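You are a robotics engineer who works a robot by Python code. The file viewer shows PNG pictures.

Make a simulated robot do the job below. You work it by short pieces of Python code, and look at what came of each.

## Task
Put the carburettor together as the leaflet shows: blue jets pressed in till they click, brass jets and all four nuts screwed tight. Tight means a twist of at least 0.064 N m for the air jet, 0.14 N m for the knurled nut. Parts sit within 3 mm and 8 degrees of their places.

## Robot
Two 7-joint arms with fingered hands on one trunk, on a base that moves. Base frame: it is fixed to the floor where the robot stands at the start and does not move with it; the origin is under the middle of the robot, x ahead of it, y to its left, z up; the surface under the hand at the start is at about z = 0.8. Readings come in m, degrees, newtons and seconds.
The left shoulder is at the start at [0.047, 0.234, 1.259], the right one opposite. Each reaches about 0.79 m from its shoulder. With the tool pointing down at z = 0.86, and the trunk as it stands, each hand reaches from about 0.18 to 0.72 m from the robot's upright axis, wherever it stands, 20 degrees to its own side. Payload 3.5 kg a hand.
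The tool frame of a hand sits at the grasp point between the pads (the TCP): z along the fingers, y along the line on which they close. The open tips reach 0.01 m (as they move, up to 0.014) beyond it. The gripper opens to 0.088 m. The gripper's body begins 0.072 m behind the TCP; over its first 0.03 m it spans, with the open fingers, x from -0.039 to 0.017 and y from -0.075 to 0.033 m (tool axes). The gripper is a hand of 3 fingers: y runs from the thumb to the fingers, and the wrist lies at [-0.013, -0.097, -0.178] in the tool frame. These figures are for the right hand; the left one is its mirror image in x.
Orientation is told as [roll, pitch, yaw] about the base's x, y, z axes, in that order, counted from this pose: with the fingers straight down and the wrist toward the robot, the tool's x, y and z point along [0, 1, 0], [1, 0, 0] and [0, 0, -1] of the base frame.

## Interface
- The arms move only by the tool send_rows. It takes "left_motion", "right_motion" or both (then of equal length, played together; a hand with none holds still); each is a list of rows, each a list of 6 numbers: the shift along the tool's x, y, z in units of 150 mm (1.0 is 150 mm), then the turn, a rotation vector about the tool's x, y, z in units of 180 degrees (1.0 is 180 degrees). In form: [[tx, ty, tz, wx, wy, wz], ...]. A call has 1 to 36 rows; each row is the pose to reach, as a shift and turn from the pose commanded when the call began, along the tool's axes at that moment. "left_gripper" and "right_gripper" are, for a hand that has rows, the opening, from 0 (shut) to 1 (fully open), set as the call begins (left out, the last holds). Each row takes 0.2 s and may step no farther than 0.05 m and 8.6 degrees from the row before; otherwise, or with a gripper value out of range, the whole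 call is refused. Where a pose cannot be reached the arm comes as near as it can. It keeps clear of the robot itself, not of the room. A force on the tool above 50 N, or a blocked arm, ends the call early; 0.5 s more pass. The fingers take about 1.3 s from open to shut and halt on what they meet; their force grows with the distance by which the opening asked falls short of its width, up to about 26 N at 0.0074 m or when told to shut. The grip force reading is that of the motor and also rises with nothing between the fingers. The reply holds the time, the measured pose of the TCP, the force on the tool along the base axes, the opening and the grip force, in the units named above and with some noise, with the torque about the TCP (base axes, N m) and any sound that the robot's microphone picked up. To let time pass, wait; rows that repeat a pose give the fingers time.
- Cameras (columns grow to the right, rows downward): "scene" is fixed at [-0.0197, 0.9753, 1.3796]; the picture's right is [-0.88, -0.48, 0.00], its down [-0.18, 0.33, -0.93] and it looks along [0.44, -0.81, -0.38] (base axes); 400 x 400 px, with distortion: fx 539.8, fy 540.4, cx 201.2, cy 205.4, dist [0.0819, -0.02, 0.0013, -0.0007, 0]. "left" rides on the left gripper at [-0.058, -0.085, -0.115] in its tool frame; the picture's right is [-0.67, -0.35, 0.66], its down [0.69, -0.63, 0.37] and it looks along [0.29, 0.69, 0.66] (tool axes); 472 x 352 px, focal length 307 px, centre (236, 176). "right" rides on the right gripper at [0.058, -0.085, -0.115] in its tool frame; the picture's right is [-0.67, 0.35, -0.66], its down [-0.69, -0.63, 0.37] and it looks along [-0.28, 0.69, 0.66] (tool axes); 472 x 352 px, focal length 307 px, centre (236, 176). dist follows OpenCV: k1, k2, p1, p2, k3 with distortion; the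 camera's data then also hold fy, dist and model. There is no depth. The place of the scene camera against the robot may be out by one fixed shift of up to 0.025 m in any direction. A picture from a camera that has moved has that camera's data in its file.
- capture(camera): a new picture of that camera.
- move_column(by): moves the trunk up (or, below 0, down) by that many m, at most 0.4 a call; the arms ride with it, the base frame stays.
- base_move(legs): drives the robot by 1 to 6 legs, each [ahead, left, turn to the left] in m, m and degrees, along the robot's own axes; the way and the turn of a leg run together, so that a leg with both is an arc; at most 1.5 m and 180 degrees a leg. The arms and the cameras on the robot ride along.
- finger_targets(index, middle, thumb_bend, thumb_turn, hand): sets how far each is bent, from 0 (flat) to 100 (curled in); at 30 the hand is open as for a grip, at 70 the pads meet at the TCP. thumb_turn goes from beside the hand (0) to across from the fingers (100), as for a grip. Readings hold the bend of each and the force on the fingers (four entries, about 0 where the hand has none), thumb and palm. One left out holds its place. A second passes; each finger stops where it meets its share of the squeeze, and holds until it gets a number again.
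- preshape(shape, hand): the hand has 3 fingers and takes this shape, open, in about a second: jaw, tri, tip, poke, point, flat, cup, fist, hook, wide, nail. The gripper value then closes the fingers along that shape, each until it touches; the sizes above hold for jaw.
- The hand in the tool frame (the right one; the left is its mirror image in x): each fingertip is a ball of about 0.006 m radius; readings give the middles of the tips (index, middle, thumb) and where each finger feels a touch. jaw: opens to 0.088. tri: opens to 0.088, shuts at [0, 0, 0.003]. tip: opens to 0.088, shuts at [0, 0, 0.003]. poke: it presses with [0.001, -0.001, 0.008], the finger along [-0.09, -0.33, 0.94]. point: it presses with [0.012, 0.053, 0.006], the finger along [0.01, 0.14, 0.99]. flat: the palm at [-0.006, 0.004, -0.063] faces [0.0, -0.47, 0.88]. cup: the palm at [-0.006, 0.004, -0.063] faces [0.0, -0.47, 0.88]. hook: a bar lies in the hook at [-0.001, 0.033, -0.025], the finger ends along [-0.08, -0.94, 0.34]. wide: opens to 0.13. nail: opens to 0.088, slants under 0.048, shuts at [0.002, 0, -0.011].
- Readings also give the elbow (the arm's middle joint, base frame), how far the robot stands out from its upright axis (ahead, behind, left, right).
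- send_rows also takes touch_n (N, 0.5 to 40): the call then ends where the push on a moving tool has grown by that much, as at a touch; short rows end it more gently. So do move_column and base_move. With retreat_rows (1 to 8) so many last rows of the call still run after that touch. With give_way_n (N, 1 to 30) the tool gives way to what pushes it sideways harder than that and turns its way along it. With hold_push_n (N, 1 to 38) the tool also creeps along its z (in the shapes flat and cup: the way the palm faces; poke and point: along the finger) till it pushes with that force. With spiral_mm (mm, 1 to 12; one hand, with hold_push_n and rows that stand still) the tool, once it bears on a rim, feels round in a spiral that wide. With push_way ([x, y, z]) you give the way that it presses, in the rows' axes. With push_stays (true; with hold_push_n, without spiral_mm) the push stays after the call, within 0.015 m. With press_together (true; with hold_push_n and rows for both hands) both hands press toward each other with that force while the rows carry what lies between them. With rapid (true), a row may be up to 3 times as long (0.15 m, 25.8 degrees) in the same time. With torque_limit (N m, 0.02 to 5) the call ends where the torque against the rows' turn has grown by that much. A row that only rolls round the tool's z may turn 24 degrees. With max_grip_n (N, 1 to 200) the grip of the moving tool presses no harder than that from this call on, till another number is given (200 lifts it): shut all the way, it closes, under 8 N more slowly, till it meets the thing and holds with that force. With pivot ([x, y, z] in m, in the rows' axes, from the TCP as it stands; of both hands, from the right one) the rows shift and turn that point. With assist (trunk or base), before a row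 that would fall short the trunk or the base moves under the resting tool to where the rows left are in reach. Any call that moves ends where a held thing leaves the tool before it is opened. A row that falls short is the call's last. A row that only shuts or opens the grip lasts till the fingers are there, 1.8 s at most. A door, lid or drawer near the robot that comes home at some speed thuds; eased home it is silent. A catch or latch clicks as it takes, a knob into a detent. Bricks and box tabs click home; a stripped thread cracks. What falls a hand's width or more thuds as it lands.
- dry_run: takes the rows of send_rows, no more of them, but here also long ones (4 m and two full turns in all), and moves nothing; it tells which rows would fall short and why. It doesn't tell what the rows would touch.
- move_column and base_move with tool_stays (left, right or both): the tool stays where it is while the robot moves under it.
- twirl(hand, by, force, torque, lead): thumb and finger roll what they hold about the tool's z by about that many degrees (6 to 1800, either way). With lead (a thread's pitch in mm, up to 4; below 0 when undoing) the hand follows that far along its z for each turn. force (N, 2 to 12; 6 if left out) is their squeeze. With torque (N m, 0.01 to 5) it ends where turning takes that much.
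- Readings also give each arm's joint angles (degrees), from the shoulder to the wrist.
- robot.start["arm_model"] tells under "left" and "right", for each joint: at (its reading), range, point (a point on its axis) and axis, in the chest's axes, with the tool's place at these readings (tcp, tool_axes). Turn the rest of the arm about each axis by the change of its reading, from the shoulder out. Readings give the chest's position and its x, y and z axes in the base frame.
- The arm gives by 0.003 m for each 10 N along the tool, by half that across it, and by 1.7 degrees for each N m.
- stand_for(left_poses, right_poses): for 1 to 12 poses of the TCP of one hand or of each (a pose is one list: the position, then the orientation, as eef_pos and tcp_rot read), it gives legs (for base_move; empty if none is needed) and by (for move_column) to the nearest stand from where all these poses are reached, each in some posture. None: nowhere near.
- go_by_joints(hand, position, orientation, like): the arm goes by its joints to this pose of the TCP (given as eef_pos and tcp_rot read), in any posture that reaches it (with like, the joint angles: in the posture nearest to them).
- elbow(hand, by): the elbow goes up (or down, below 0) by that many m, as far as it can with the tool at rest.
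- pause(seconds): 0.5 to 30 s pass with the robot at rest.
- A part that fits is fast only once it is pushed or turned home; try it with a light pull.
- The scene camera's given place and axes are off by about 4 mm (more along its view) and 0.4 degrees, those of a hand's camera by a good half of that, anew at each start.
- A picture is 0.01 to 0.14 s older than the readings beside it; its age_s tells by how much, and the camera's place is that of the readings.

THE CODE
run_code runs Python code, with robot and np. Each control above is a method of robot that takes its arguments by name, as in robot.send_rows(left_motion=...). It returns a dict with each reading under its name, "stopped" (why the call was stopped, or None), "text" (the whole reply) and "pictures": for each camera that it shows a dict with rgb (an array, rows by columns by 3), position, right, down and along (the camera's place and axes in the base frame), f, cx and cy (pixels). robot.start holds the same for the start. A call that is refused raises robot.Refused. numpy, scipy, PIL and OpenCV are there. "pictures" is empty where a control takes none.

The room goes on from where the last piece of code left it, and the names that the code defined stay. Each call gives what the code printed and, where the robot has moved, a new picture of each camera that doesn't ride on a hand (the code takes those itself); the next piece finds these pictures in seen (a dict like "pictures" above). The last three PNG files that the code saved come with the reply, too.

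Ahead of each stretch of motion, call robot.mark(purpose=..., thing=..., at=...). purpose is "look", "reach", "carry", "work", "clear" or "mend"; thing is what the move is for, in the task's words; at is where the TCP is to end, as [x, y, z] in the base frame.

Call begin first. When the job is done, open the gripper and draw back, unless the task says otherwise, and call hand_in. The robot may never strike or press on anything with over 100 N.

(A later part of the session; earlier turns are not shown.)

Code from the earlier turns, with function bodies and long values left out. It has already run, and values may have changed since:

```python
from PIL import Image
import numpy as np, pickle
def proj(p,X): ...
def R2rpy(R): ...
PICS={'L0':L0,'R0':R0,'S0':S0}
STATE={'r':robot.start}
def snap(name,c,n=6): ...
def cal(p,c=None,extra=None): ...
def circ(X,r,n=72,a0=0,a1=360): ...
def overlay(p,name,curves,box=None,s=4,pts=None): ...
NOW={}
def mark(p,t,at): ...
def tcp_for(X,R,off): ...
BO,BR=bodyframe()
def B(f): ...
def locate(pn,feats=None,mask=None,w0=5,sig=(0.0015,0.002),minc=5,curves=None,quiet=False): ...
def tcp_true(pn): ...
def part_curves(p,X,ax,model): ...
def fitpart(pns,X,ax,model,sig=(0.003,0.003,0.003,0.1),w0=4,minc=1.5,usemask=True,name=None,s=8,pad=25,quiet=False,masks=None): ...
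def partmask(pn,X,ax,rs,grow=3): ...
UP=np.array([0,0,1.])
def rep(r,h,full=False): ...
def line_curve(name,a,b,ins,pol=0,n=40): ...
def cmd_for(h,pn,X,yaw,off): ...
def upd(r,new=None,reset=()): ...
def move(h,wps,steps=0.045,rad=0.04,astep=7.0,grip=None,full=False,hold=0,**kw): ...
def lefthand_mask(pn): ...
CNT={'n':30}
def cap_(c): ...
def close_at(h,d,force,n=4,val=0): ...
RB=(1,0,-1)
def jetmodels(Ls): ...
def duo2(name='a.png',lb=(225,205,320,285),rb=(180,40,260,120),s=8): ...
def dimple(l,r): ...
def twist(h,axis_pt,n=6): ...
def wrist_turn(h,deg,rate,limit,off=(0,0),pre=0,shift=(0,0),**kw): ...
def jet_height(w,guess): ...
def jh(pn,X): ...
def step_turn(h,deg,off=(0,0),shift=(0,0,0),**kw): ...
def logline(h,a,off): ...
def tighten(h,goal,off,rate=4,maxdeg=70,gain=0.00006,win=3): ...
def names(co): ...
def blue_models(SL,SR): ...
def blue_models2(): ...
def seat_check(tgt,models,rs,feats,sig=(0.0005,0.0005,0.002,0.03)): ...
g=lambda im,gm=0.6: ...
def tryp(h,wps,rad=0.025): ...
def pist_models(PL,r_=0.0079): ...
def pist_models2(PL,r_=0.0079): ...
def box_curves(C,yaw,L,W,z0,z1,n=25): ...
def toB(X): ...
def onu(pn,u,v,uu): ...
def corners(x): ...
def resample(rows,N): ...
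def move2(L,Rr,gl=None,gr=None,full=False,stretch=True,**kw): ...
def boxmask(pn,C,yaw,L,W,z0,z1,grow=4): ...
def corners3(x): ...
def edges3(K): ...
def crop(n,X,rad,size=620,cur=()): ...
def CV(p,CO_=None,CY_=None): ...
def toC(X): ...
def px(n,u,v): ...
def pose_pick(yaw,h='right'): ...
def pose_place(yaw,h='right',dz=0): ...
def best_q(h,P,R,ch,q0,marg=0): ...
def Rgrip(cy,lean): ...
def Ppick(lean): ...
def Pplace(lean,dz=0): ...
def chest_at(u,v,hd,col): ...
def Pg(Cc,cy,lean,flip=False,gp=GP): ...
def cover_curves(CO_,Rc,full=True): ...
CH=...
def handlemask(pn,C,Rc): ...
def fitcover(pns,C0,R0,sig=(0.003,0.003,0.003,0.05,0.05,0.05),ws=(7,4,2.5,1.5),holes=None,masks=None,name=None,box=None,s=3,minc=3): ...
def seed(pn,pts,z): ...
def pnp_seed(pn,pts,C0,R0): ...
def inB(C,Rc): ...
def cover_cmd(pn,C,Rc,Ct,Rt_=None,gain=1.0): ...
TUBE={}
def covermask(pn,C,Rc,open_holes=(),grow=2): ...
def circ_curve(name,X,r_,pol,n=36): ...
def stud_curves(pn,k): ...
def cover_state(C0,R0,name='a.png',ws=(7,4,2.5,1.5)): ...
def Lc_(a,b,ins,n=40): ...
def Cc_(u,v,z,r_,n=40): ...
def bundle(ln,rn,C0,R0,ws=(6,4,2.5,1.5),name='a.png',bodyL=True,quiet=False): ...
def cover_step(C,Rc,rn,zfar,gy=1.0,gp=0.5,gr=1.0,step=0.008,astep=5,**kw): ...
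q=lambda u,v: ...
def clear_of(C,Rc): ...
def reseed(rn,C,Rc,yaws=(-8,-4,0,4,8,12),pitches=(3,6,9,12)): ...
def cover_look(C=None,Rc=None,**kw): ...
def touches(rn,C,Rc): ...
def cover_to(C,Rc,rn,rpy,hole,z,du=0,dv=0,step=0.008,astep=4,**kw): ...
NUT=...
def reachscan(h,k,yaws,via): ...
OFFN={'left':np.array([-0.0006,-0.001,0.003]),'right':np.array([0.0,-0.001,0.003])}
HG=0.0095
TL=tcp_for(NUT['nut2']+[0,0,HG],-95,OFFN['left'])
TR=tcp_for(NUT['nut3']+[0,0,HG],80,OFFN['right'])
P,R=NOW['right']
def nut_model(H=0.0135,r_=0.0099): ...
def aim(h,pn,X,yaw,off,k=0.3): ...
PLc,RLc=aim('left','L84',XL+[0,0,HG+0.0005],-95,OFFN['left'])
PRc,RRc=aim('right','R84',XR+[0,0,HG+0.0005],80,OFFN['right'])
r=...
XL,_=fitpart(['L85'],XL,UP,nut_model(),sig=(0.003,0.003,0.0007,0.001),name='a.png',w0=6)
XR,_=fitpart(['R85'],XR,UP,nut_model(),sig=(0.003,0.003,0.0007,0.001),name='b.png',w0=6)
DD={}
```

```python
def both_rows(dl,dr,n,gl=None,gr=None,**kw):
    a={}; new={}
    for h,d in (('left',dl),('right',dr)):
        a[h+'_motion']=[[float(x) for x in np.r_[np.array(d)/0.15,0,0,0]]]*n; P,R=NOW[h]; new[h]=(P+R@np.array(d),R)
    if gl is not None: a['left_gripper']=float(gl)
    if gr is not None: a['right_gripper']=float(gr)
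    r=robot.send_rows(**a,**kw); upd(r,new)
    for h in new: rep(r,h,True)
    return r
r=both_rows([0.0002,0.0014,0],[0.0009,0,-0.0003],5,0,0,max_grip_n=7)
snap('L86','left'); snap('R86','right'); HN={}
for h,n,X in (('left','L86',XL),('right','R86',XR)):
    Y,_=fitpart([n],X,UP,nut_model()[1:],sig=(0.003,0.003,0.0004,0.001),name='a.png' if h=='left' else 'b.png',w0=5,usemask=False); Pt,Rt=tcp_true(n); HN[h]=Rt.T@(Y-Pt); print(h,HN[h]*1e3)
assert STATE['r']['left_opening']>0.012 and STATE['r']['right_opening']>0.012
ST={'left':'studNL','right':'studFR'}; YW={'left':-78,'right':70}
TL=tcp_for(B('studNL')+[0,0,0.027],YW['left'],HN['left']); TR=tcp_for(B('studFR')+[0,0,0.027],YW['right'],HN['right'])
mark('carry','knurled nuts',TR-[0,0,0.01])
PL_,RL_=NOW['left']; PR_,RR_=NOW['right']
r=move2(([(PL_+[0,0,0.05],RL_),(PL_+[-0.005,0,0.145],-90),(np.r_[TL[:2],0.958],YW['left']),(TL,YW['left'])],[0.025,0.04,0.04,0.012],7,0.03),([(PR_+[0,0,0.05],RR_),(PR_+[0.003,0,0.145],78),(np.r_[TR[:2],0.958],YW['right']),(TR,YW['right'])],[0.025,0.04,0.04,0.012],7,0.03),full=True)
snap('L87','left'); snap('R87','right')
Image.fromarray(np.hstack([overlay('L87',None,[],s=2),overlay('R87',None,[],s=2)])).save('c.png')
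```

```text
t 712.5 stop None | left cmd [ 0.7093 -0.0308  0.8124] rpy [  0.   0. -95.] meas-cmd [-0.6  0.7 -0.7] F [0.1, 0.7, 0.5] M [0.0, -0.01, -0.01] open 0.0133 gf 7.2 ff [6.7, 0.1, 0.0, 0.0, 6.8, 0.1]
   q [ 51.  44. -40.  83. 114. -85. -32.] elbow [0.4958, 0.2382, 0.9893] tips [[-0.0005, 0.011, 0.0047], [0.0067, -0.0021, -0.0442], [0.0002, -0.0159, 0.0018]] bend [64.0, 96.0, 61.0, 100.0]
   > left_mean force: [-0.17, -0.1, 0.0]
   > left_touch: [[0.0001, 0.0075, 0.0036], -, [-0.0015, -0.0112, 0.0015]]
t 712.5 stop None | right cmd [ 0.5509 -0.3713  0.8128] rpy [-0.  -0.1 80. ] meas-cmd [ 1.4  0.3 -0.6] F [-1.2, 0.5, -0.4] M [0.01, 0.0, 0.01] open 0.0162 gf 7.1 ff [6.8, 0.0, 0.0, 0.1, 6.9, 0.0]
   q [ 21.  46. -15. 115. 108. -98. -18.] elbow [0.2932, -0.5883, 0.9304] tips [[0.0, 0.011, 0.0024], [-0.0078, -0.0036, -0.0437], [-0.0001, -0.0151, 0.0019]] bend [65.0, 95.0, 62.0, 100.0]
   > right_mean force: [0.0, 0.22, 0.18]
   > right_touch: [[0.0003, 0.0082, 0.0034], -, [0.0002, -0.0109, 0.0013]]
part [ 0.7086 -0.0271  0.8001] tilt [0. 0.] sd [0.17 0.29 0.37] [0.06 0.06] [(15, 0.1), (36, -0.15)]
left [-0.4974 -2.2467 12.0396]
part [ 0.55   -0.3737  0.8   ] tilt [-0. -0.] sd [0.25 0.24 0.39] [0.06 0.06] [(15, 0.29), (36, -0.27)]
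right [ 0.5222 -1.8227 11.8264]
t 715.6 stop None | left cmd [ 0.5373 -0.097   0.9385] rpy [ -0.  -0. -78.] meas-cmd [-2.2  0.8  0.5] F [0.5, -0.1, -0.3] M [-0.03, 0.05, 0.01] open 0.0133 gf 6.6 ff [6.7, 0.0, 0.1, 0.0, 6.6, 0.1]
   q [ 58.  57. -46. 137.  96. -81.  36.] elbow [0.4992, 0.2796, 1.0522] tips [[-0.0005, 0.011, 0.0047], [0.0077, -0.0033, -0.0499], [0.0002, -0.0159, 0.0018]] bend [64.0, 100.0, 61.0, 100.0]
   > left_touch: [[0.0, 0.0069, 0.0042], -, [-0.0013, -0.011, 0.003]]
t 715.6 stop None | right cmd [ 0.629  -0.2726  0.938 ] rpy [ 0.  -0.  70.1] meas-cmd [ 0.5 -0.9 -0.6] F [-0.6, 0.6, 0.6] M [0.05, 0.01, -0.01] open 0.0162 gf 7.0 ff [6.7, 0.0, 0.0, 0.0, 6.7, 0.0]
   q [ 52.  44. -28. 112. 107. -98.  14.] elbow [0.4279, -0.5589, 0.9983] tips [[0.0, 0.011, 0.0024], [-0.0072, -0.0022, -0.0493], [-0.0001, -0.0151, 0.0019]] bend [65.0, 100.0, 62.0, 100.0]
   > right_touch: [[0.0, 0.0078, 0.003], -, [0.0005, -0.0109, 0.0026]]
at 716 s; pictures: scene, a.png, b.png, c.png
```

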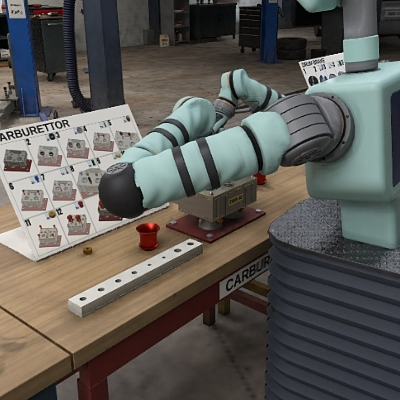

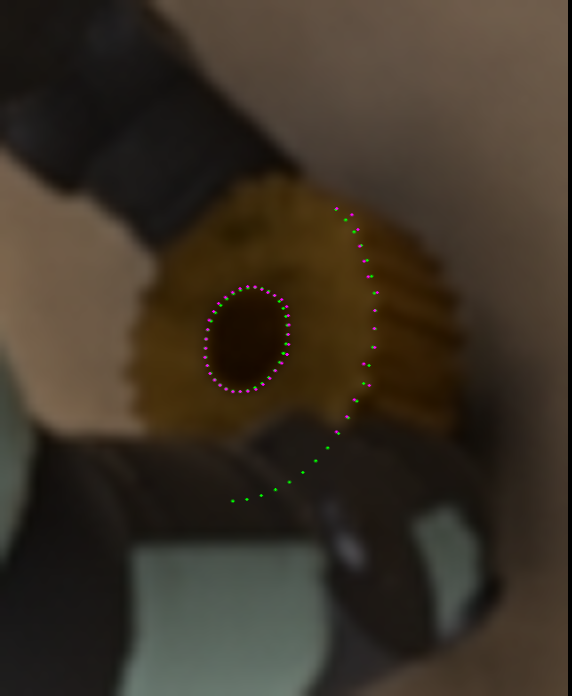

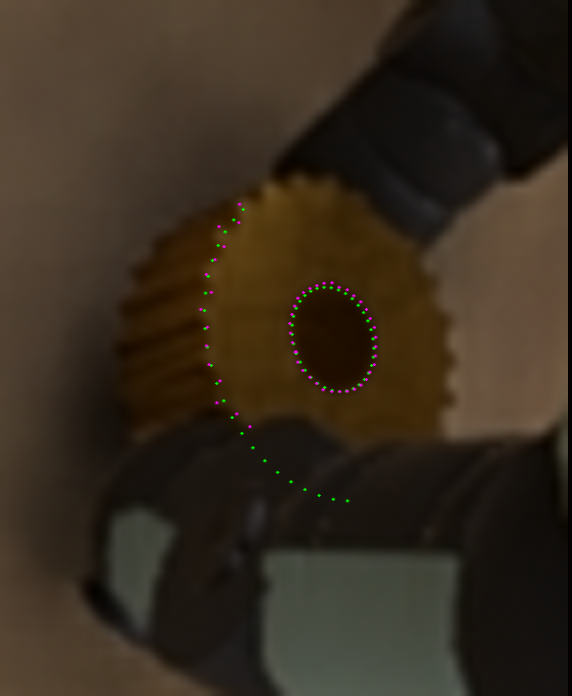

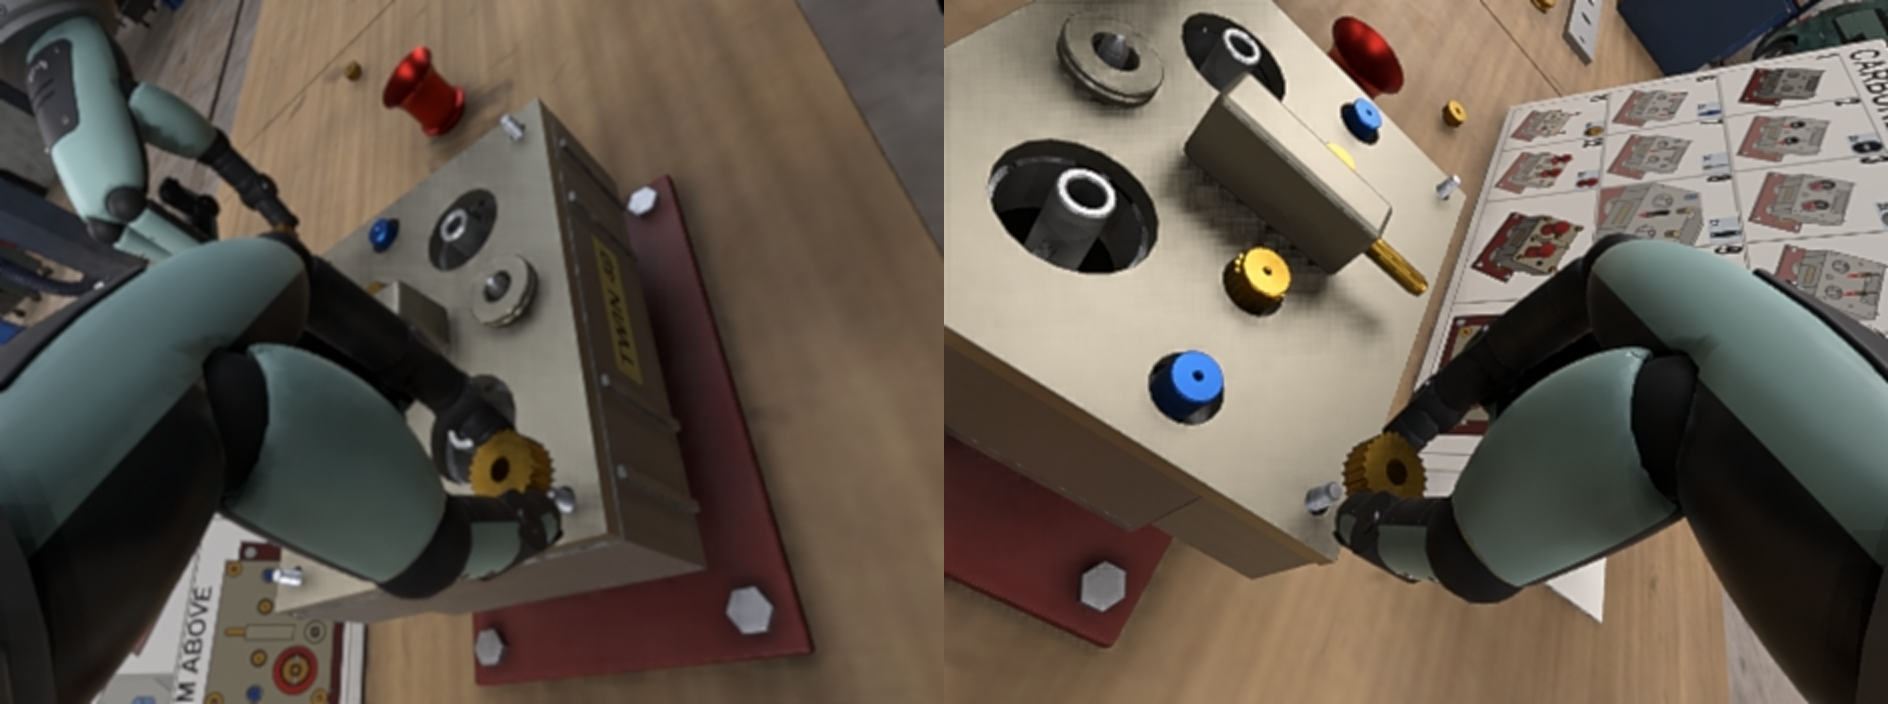

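```python
CC=np.array([0.5,-0.3,8.0])
def top_curves(pn):
    out=[]
    for k in ('bL','bR'): u,v,r_=CH[k]; out.append(circ_curve(k,B(CC+[u,v,0]),(r_+0.1)*1e-3,1,60))
    for nm,a,b,ins in (('cl',(-88,90,0),(54,90,0),(0,-1,0)),('cr',(-88,-90,0),(54,-90,0),(0,1,0)),('cn',(-92,-86,0),(-92,86,0),(1,0,0)),('cf',(58,-86,0),(58,86,0),(-1,0,0))):
        out.append(line_curve(nm,CC+a,CC+b,ins,0))
    for k in ('boreL','boreR'): out.append(circ_curve('t'+k[-1],TUBE[k],0.00455,1))
    for k,r_ in (('idleL',0.0062),('idleR',0.0062)): pass
    return out
def loctop(pn,X=None,rs=None,quiet=False):
    m=handlemask(pn,B(CC),BR)
    if X is not None: m=m|partmask(pn,X,UP,rs or [(0.0105,0.003),(0.0105,0.014)],4)
    locate(pn,curves=top_curves(pn),mask=m,w0=5,quiet=quiet,minc=3); h=PICS[pn]['cam']; Pt,Rt=tcp_true(pn); print(pn,'true-cmd',np.round((Pt-NOW[h][0])*1e3,1),np.round(R2rpy(Rt),2)); return Pt,Rt
def nutlook(h,pn,k,name):
    Pt,Rt=tcp_true(pn); Pt,Rt=loctop(pn,Pt+Rt@HN[h])
    Y,ax=fitpart([pn],Pt+Rt@HN[h],UP,[('c',0.0099,0.0135,-70,70,-1,(1.,0,0)),('c',0.0033,0.0135,0,360,1),('c',0.0099,0.0135,110,250,-1,RB)],sig=(0.002,0.002,0.0003,0.04),w0=4,usemask=False)
    print(h,'nut bottom - stud axis',np.round((Y-B(k))*1e3,2),'top',np.round((Y+ax*0.0135-B(k))*1e3,2))
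    p=cal(pn); uv=proj(p,Y)[0]
    im=overlay(pn,None,[c[0] for c in part_curves(p,Y,ax,nut_model())]+[circ(B(k)+[0,0,z],0.003,24) for z in (0.008,0.017)]+[c[1] for c in top_curves(pn)],box=np.r_[uv-48,uv+48],s=9)
    return Y,ax,g(im,0.7)
YL,aL,i1=nutlook('left','L87','studNL',None); YR,aR,i2=nutlook('right','R87','studFR',None)
Image.fromarray(np.hstack([i1[:850],i2[:850]])).save('a.png')
Image.fromarray(np.hstack([overlay(n,None,[c[1] for c in top_curves(n)]+[circ(B(k)+[0,0,0.017],0.003,16) for k in ('studNL','studNR','studFL','studFR')],s=2) for n in ('L87','R87')])).save('b.png')
```

```text
L87 cam adj mm [-1.18  0.07  0.1 ] deg [0.12 0.03 0.02] {'bL': (32, 0.13), 'bR': (60, 0.1), 'cl': (13, 0.06), 'cr': (38, 0.09), 'cn': (40, 0.08), 'tR': (36, 0.54)}
L87 true-cmd [-2.7  1.5  1.5] [ -0.21  -0.01 -78.1 ]
part [ 0.5331 -0.0932  0.928 ] tilt [ 2.05 -1.95] sd [0.28 0.29 0.29] [0.9  0.75] [(13, 0.29), (36, -0.07), (18, 0.38)]
left nut bottom - stud axis [-3.78  1.89 28.61] top [-3.29  1.43 42.09]
R87 cam adj mm [2.14 0.55 1.26] deg [-0.02 -0.14 -0.  ] {'bL': (41, 0.15), 'bR': (58, 0.29), 'cl': (29, 0.09), 'cr': (28, 0.12), 'cn': (5, 1.08), 'cf': (23, 0.13), 'tL': (31, 0.26), 'tR': (20, 0.33)}
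R87 true-cmd [1.3 0.3 0.7] [-0.15 -0.11 70.3 ]
part [ 0.63   -0.2737  0.9269] tilt [-2.21 -0.04] sd [0.31 0.32 0.29] [1.13 0.69] [(13, 0.47), (36, -0.1), (13, -0.02)]
right nut bottom - stud axis [ 2.34  0.24 27.59] top [ 1.82  0.23 41.08]
at 716 s; pictures: a.png, b.png
```

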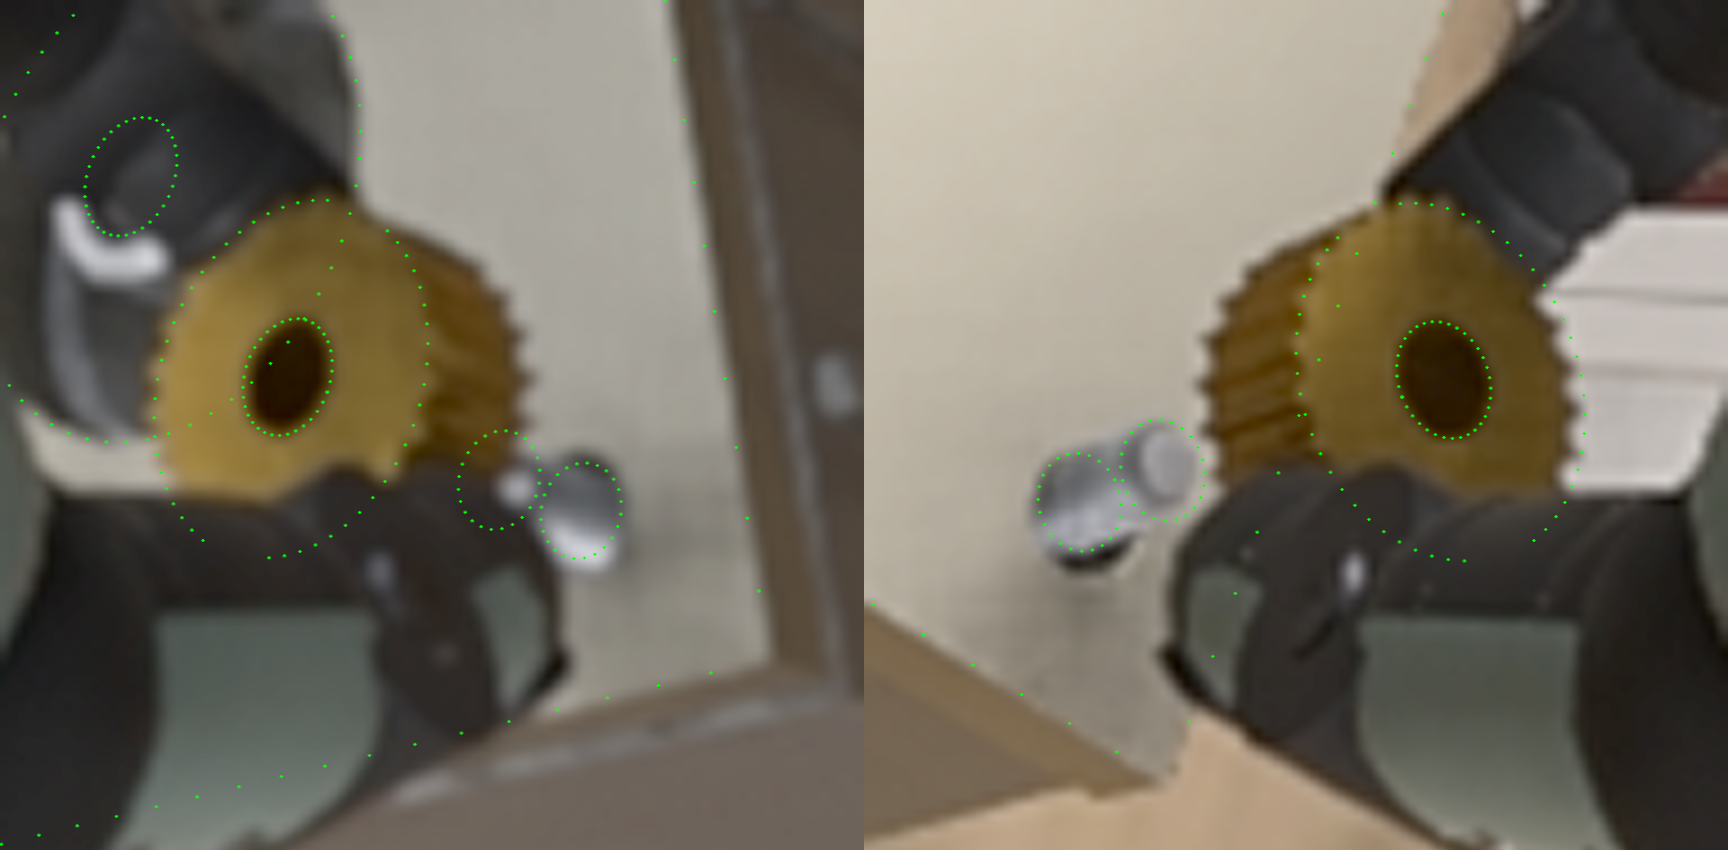

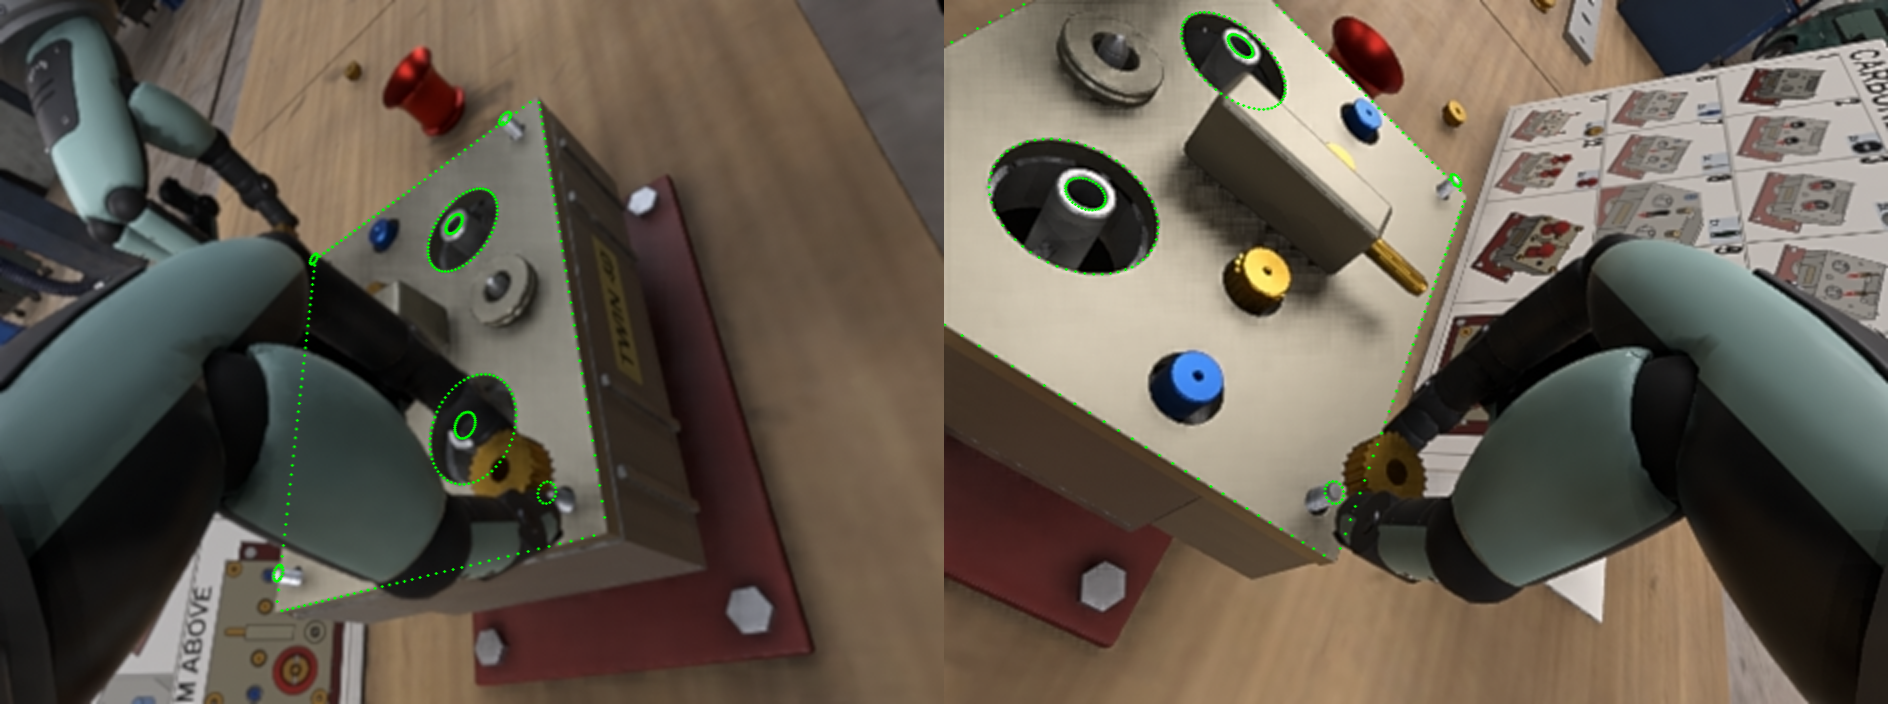

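```python
def nutlook(h,pn,k,keepz=True):
    Pt,Rt=tcp_true(pn); Pt,Rt=loctop(pn,Pt+Rt@HN[h],quiet=True)
    Y,ax=fitpart([pn],Pt+Rt@HN[h],UP,[('c',0.0097,0.0135,-70,70,-1,(1.,0,0)),('c',0.0033,0.0135,0,360,1),('c',0.0099,0.0135,110,250,-1,RB)],sig=(0.002,0.002,0.0003 if keepz else 0.002,0.005),w0=4,usemask=False,quiet=True)
    print(h,'nut bottom - stud axis',np.round((Y-B(k))*1e3,2),'in tool',np.round(Rt.T@(Y-Pt)*1e3,2))
    p=cal(pn); uv=proj(p,Y)[0]
    im=overlay(pn,None,[c[0] for c in part_curves(p,Y,ax,nut_model())]+[circ(B(k)+[0,0,z],0.003,24) for z in (0.008,0.017)],box=np.r_[np.round(uv)-42,np.round(uv)+42],s=9)
    return Y,ax,g(im,0.7)
def snapn(h):
    CNT['n']+=1; n=f"{h[0].upper()}n{CNT['n']}"; snap(n,h,6); return n
PL_,RL_=NOW['left']; PR_,RR_=NOW['right']
r=move2(([(PL_+[0.0029,-0.0013,-0.009],RL_)],0.006,7,0.003),([(PR_+[-0.0016,-0.0002,-0.008],RR_)],0.006,7,0.003))
YL,aL,i1=nutlook('left',snapn('left'),'studNL'); YR,aR,i2=nutlook('right',snapn('right'),'studFR')
Image.fromarray(np.hstack([i1,i2])).save('a.png')
```

```text
t 716.7 stop None | left cmd [ 0.5401 -0.0983  0.9296] rpy [ -0.   0. -78.] meas-cmd [-0.7  0.3  0.8] F [-0.3, -1.0, -0.5] M [0.0, 0.01, 0.0] open 0.0127 gf 7.0 ff [6.3, 0.0, 0.0, 0.0, 6.3, 0.0]
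   > left_touch: [[-0.0005, 0.0072, 0.0038], -, [-0.0021, -0.0116, 0.0027]]
t 716.7 stop None | right cmd [ 0.6277 -0.2727  0.9302] rpy [ 0.  -0.  70.1] meas-cmd [1.4 0.5 0.8] F [-0.2, -0.4, -0.1] M [0.0, 0.01, 0.0] open 0.0162 gf 6.2 ff [6.8, 0.0, 0.0, 0.0, 6.7, 0.0]
   > right_touch: [[0.0003, 0.0083, 0.0027], -, [-0.0002, -0.0106, 0.0021]]
Ln61 true-cmd [-0.9  1.1  1.9] [  0.1    0.15 -77.97]
left nut bottom - stud axis [ 0.48  0.26 20.05] in tool [-1.42 -2.66 12.12]
Rn62 true-cmd [1.9 0.6 0.9] [-0.1  -0.15 70.32]
right nut bottom - stud axis [ 1.12  0.49 19.95] in tool [ 0.25 -1.51 11.79]
at 717 s; pictures: scene, a.png
```

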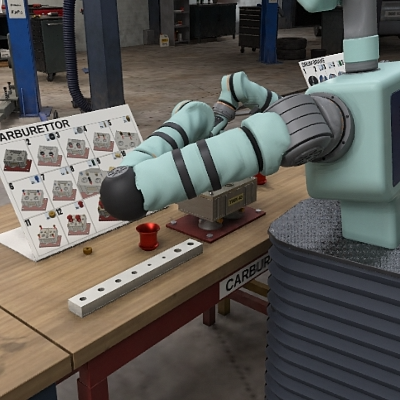

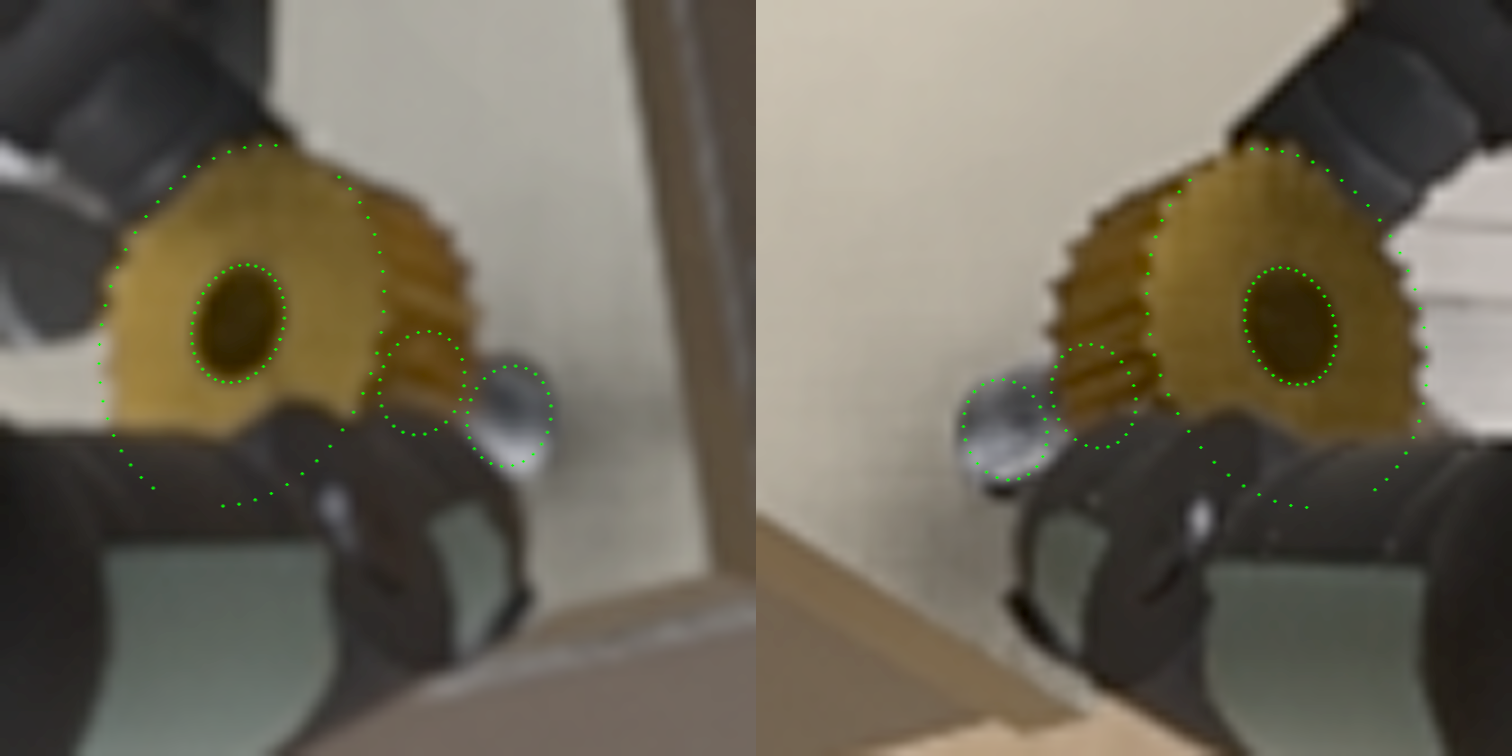

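```python
def seat_nut(h,Y,k,gain=0.75):
    P,R=NOW[h]; d=-gain*(Y-B(k))*[1,1,0]
    r=move(h,[(P+d+[0,0,-0.001],R),(P+d+[0,0,-0.011],R)],[0.0015,0.002],rad=0.0005,touch_n=3.0)
    return nutlook(h,snapn(h),k)
HN['left']=np.array([-0.0014,-0.0026,0.0121]); HN['right']=np.array([0.00025,-0.0015,0.0118])
YL,aL,i1=seat_nut('left',YL,'studNL'); YR,aR,i2=seat_nut('right',YR,'studFR')
Image.fromarray(np.hstack([i1,i2])).save('a.png')
```

```text
t 718.0 stop stopped in row 4 (left hand): the force on the tool changed by as much as was asked; the commanded pose now lies on the row's line, as far along as the tool got | left cmd [ 0.5391 -0.0982  0.9279] rpy [  0.1   0.1 -78.1] meas-cmd [0. 0. 0.] F [-0.3, -0.5, 2.3] M [0.0, -0.03, 0.03] open 0.0128 gf 6.4 ff [6.9, 0.0, 0.0, 0.1, 7.0, 0.0]
   > left_touch: [[-0.0001, 0.0076, 0.0039], -, [-0.002, -0.0111, 0.0029]]
   > stopped in row 4 (left hand): the force on the tool changed by as much as was asked; the commanded pose now lies on the row's line, as far along as the tool got
Ln63 true-cmd [0.1 1.4 0.5] [  0.1    0.19 -78.05]
left nut bottom - stud axis [ 1.6  -0.53 16.87] in tool [-0.43 -1.24 12.24]
t 719.8 stop stopped in row 6 (right hand): the force on the tool changed by as much as was asked; the commanded pose now lies on the row's line, as far along as the tool got | right cmd [ 0.6271 -0.2717  0.9233] rpy [ 0.1 -0.1 70.3] meas-cmd [0. 0. 0.] F [1.5, -0.7, 1.7] M [0.01, 0.02, 0.01] open 0.0161 gf 6.9 ff [6.6, 0.0, 0.0, 0.0, 6.8, 0.0]
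   > right_touch: [[-0.0001, 0.0075, 0.0032], -, [0.0001, -0.0099, 0.0019]]
   > stopped in row 6 (right hand): the force on the tool changed by as much as was asked; the commanded pose now lies on the row's line, as far along as the tool got
Rn64 true-cmd [ 0.9 -0.7 -0.4] [-0.09 -0.15 70.28]
right nut bottom - stud axis [ 0.29  0.33 11.72] in tool [-0.35 -1.09 11.78]
at 720 s; pictures: scene, a.png
```

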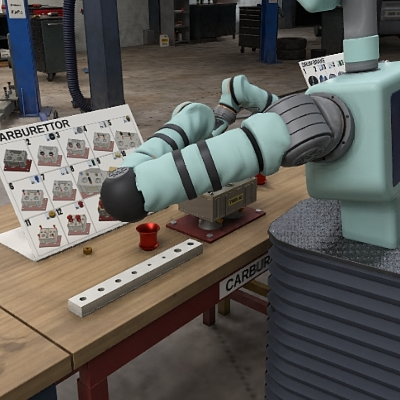

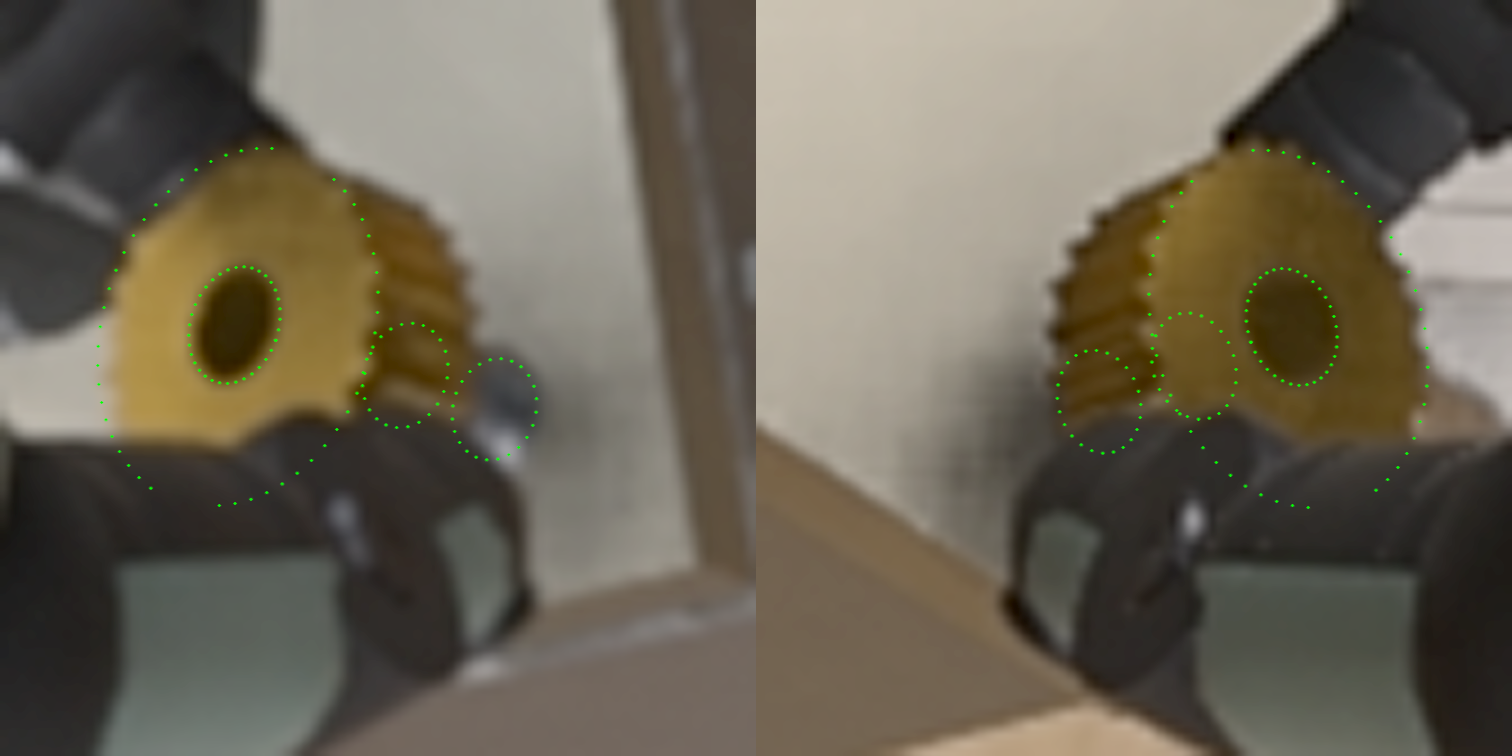

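```python
P,R=NOW['left']; d=np.array([-0.0013,0.0004,0])
r=move('left',[(P+d+[0,0,0.0],R),(P+d+[0,0,-0.009],R)],[0.001,0.002],rad=0.0004,touch_n=3.0)
YL,aL,i1=nutlook('left',snapn('left'),'studNL'); Image.fromarray(i1).save('a.png')
```

```text
t 721.6 stop stopped in row 6 (left hand): the force on the tool changed by as much as was asked; the commanded pose now lies on the row's line, as far along as the tool got | left cmd [ 0.5374 -0.0977  0.9237] rpy [  0.1   0.1 -78.2] meas-cmd [0. 0. 0.] F [-1.0, 1.0, 1.5] M [0.01, 0.01, -0.04] open 0.012 gf 7.1 ff [5.9, 0.1, 0.1, 0.1, 7.8, 0.0]
   > left_touch: [[-0.0006, 0.0058, 0.0046], -, [-0.0002, -0.0112, 0.0037]]
   > stopped in row 6 (left hand): the force on the tool changed by as much as was asked; the commanded pose now lies on the row's line, as far along as the tool got
Ln65 true-cmd [0.1 0.9 0.5] [  0.1    0.19 -78.07]
left nut bottom - stud axis [-0.46  1.43 12.67] in tool [-0.46 -3.18 12.11]
at 722 s; pictures: scene, a.png
```

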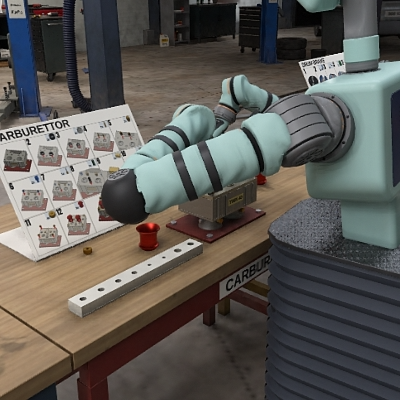

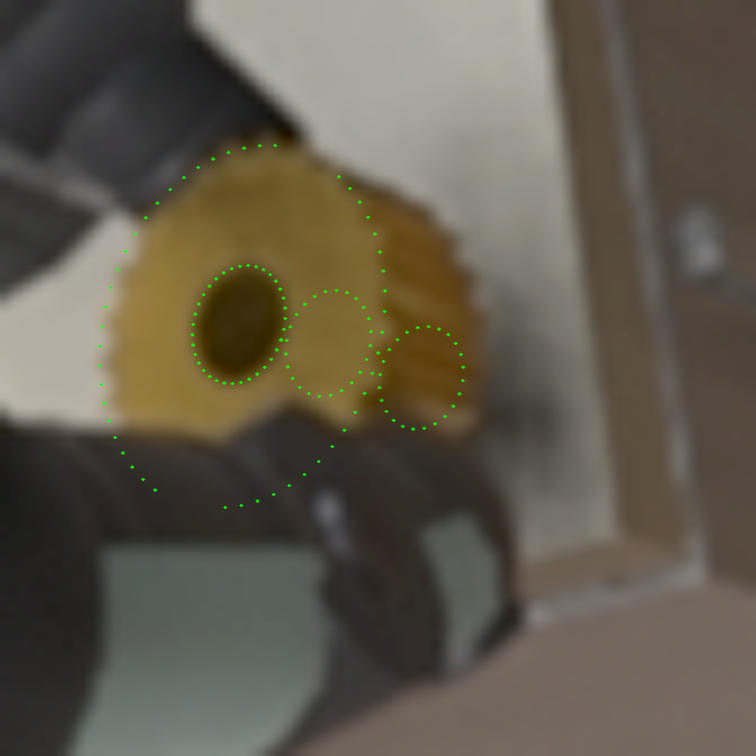

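```python
mark('work','knurled nut, far right',NOW['right'][0]-[0,0,0.0035])
r=upd(robot.twirl(hand='right',by=720,force=7,torque=0.05,lead=1.5),reset=['right']); rep(r,'right',True)
def nutheight(h,k):
    pn=snapn(h); Pt,Rt=loctop(pn,B(k)+[0,0,0.009],quiet=True)
    best=None
    for z0 in (0.008,0.010,0.012):
        Y,ax=fitpart([pn],B(k)+[0,0,z0],UP,[('c',0.0097,0.0135,-70,70,-1,(1.,0,0)),('c',0.0033,0.0135,0,360,1),('c',0.0099,0.0135,110,250,-1,RB)],sig=(0.00015,0.00015,0.003,0.002),w0=4,usemask=False,quiet=True)
        print('  z',np.round((Y-B(k))*1e3,2),end='')
    print('\n  stud in tool',np.round(Rt.T@(B(k)+[0,0,0.008]-Pt)*1e3,2))
    p=cal(pn); uv=proj(p,Y)[0]
    im=overlay(pn,None,[c[0] for c in part_curves(p,Y,ax,nut_model())]+[circ(B(k)+[0,0,z],0.003,24) for z in (0.017,)],box=np.r_[np.round(uv)-42,np.round(uv)+42],s=9)
    Image.fromarray(g(im,0.7)).save('a.png' if h=='right' else 'b.png'); return Y,Pt,Rt
Y,Pt,Rt=nutheight('right','studFR')
```

```text
t 759.6 stop None | right cmd [ 0.6273 -0.2724  0.9207] rpy [ 0.  -0.1 70.3] meas-cmd [0. 0. 0.] F [-1.1, 0.1, -0.1] M [0.01, 0.03, -0.01] open 0.0224 gf 0.0 ff [0.1, 0.0, 0.0, 0.0, 0.1, 0.0]
   q [ 49.  43. -29. 112. 105. -97.  12.] elbow [0.4182, -0.5583, 0.9876] tips [[0.0044, 0.0156, 0.0039], [-0.0076, -0.0016, -0.0433], [-0.0031, -0.018, 0.0029]] bend [61.0, 95.0, 60.0, 100.0]
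   > fingers rolled: 723.0
   > strokes: 19
Rn66 true-cmd [ 0.5  0.2 -0.8] [ 0.02 -0.19 70.41]
  z [-0.21  0.29  9.77]  z [-0.22  0.28  9.78]  z [-0.22  0.28  9.78]
  stud in tool [-0.41 -1.67 12.56]
at 760 s; pictures: scene, a.png
```

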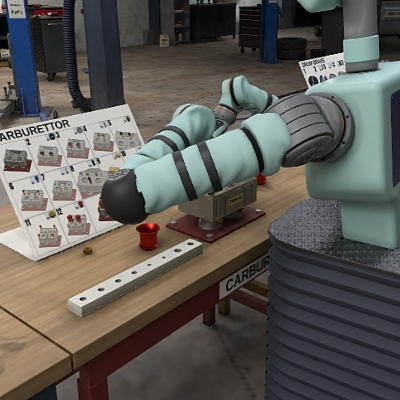

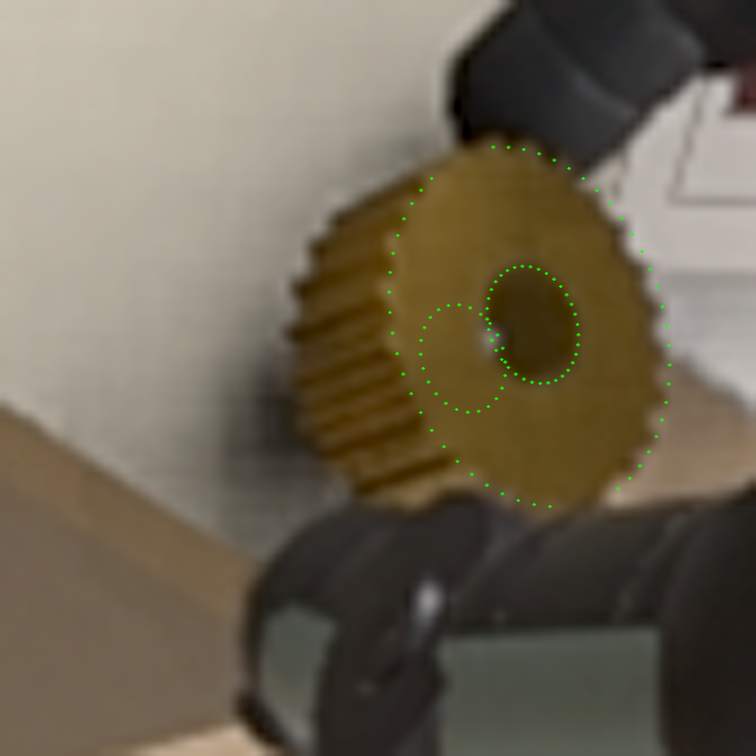

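```python
r=upd(robot.twirl(hand='right',by=1000,force=7,torque=0.05,lead=0.3),reset=['right']); rep(r,'right',True)
Y,Pt,Rt=nutheight('right','studFR')
```

```text
t 794.0 stop the twist at the wrist rose to the torque asked for | right cmd [ 0.6271 -0.2726  0.9192] rpy [ 0.  -0.1 70.3] meas-cmd [0. 0. 0.] F [0.0, -0.4, -0.4] M [0.01, -0.01, 0.05] open 0.0254 gf 0.1 ff [0.0, 0.1, 0.1, 0.0, 0.0, 0.0]
   q [ 49.  43. -29. 112. 105. -97.  12.] elbow [0.4202, -0.5565, 0.9844] tips [[0.0003, 0.0171, 0.0028], [-0.0076, -0.0016, -0.0433], [0.0003, -0.0192, 0.002]] bend [60.0, 96.0, 58.0, 100.0]
   > right_mean force: [0.33, -0.02, 0.08]
   > fingers rolled: 631.0
   > strokes: 16
   > stopped: the twist at the wrist rose to the torque asked for
Rn67 true-cmd [ 0.7  0.4 -0. ] [ 0.   -0.18 70.44]
  z [-0.24  0.33  7.91]  z [-0.24  0.33  7.91]  z [-0.24  0.32  7.93]
  stud in tool [-0.51 -1.68 11.85]
at 794 s; pictures: scene, a.png
```

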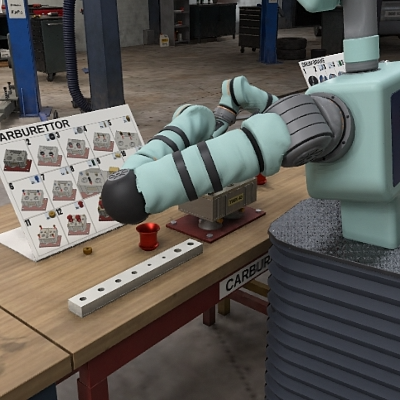

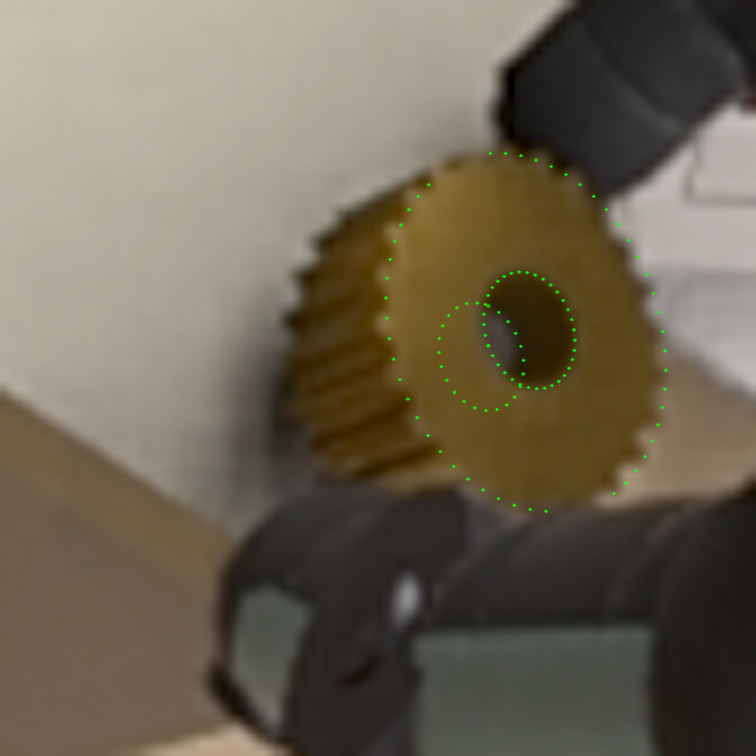

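```python
P,R=NOW['right']
r=close_at('right',R@[-0.0003,0.0,-0.0006],12,n=4)
a=tighten('right',0.17,(-0.0002,-0.0016),rate=4,maxdeg=64)
print(STATE['r']['right_touch'],STATE['r'].get('heard'))
```

```text
t 795.9 stop None | right cmd [ 0.6274 -0.2727  0.9198] rpy [ 0.  -0.1 70.3] meas-cmd [-0.4  0.  -0.2] F [-0.6, 1.4, -0.4] M [0.03, 0.0, -0.01] open 0.0177 gf 5.9 ff [4.6, 0.0, 0.0, 0.0, 4.6, 0.0]
   q [ 49.  43. -29. 112. 105. -97.  12.] elbow [0.4226, -0.5568, 0.9872] tips [[0.001, 0.0131, 0.0029], [-0.0068, -0.0028, -0.0478], [0.0014, -0.0155, 0.0021]] bend [64.0, 100.0, 61.0, 100.0]
   > right_mean force: [-1.51, 0.66, -0.36]
   > right_touch: [[0.0003, 0.0094, 0.0025], -, [-0.0006, -0.0108, 0.0021]]
    0 t 795.9 tw -0.009 lag  -0.8 Ftool [1.  1.1 0.4] idx [ 1.  13.1  2.9] th [  1.4 -15.5   2.1] gf 5.9 ff [4.6, 0.0, 0.0, 0.0, 4.6, 0.0] None
    4 t 796.7 tw  0.032 lag   2.1 Ftool [ 1.2  0.7 -0.6] idx [ 1.  13.1  2.9] th [  0.  -14.7   2.3] gf 6.4 ff [4.6, 0.0, 0.0, 0.1, 4.2, 0.0] None
    8 t 797.3 tw  0.000 lag   0.9 Ftool [ 0.   0.  -0.1] idx [ 0.4 12.2  2.9] th [  0.  -14.7   2.3] gf 7.0 ff [6.0, 0.1, 0.1, 0.0, 6.1, 0.1] None
   12 t 798.1 tw  0.051 lag   1.1 Ftool [ 0.6 -0.8 -0.1] idx [ 0.4 12.2  2.9] th [ -0.1 -14.5   3.4] gf 7.5 ff [5.8, 0.0, 0.0, 0.0, 6.6, 0.0] None
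   16 t 798.7 tw  0.032 lag   2.1 Ftool [ 1.3  0.2 -1.4] idx [ 0.4 12.2  2.9] th [ -0.6 -15.2   1.7] gf 7.7 ff [6.5, 0.0, 0.1, 0.0, 6.2, 0.0] None
   20 t 799.1 tw  0.053 lag   2.1 Ftool [ 1.8 -1.   0.9] idx [ 0.4 12.2  2.9] th [ -0.6 -15.2   1.7] gf 8.0 ff [5.5, 0.0, 0.0, 0.1, 6.9, 0.0] None
   24 t 799.8 tw  0.059 lag   3.3 Ftool [-0.8 -0.7  0.2] idx [ 0.9 11.2  3.5] th [ -0.6 -15.2   1.7] gf 11.2 ff [6.8, 0.0, 0.0, 0.1, 7.9, 0.0] None
   28 t 800.4 tw  0.083 lag   5.0 Ftool [ 2.1 -0.1  0.2] idx [ 0.9 11.2  3.5] th [ -1.3 -14.2   2. ] gf 11.8 ff [11.0, 0.0, 0.0, 0.0, 10.8, 0.0] None
   32 t 801.0 tw  0.110 lag   4.5 Ftool [-0.2 -0.1 -0.2] idx [ 0.9 11.2  3.5] th [ -1.1 -14.1   2.3] gf 12.0 ff [11.3, 0.1, 0.1, 0.0, 11.5, 0.0] None
   36 t 801.8 tw  0.149 lag   4.5 Ftool [-0.5 -0.5  0.1] idx [ 0.9 11.2  3.5] th [ -1.1 -14.1   2.3] gf 12.0 ff [11.7, 0.0, 0.0, 0.0, 11.8, 0.0] None
   40 t 802.3 tw  0.177 lag   5.2 Ftool [-1.8 -0.   0.1] idx [ 1.3 12.3  3.4] th [ -1.1 -14.3   1.7] gf 12.3 ff [12.0, 0.0, 0.0, 0.0, 12.9, 0.0] None
   44 t 802.8 tw  0.180 lag   5.2 Ftool [-0.1 -0.  -0.5] idx [ 1.3 12.3  3.4] th [ -1.1 -14.3   1.7] gf 12.1 ff [12.7, 0.0, 0.0, 0.0, 13.0, 0.0] None
   48 t 803.4 tw  0.179 lag   3.0 Ftool [-0.9 -2.8  0.3] idx [ 0.3 12.5  3. ] th [ -1.1 -14.3   1.7] gf 11.7 ff [10.9, 0.1, 0.0, 0.1, 14.1, 0.1] None
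goal
[[-0.0002, 0.0092, 0.0024], None, [-0.0003, -0.0108, 0.0023]] None
at 803 s; pictures: scene
```

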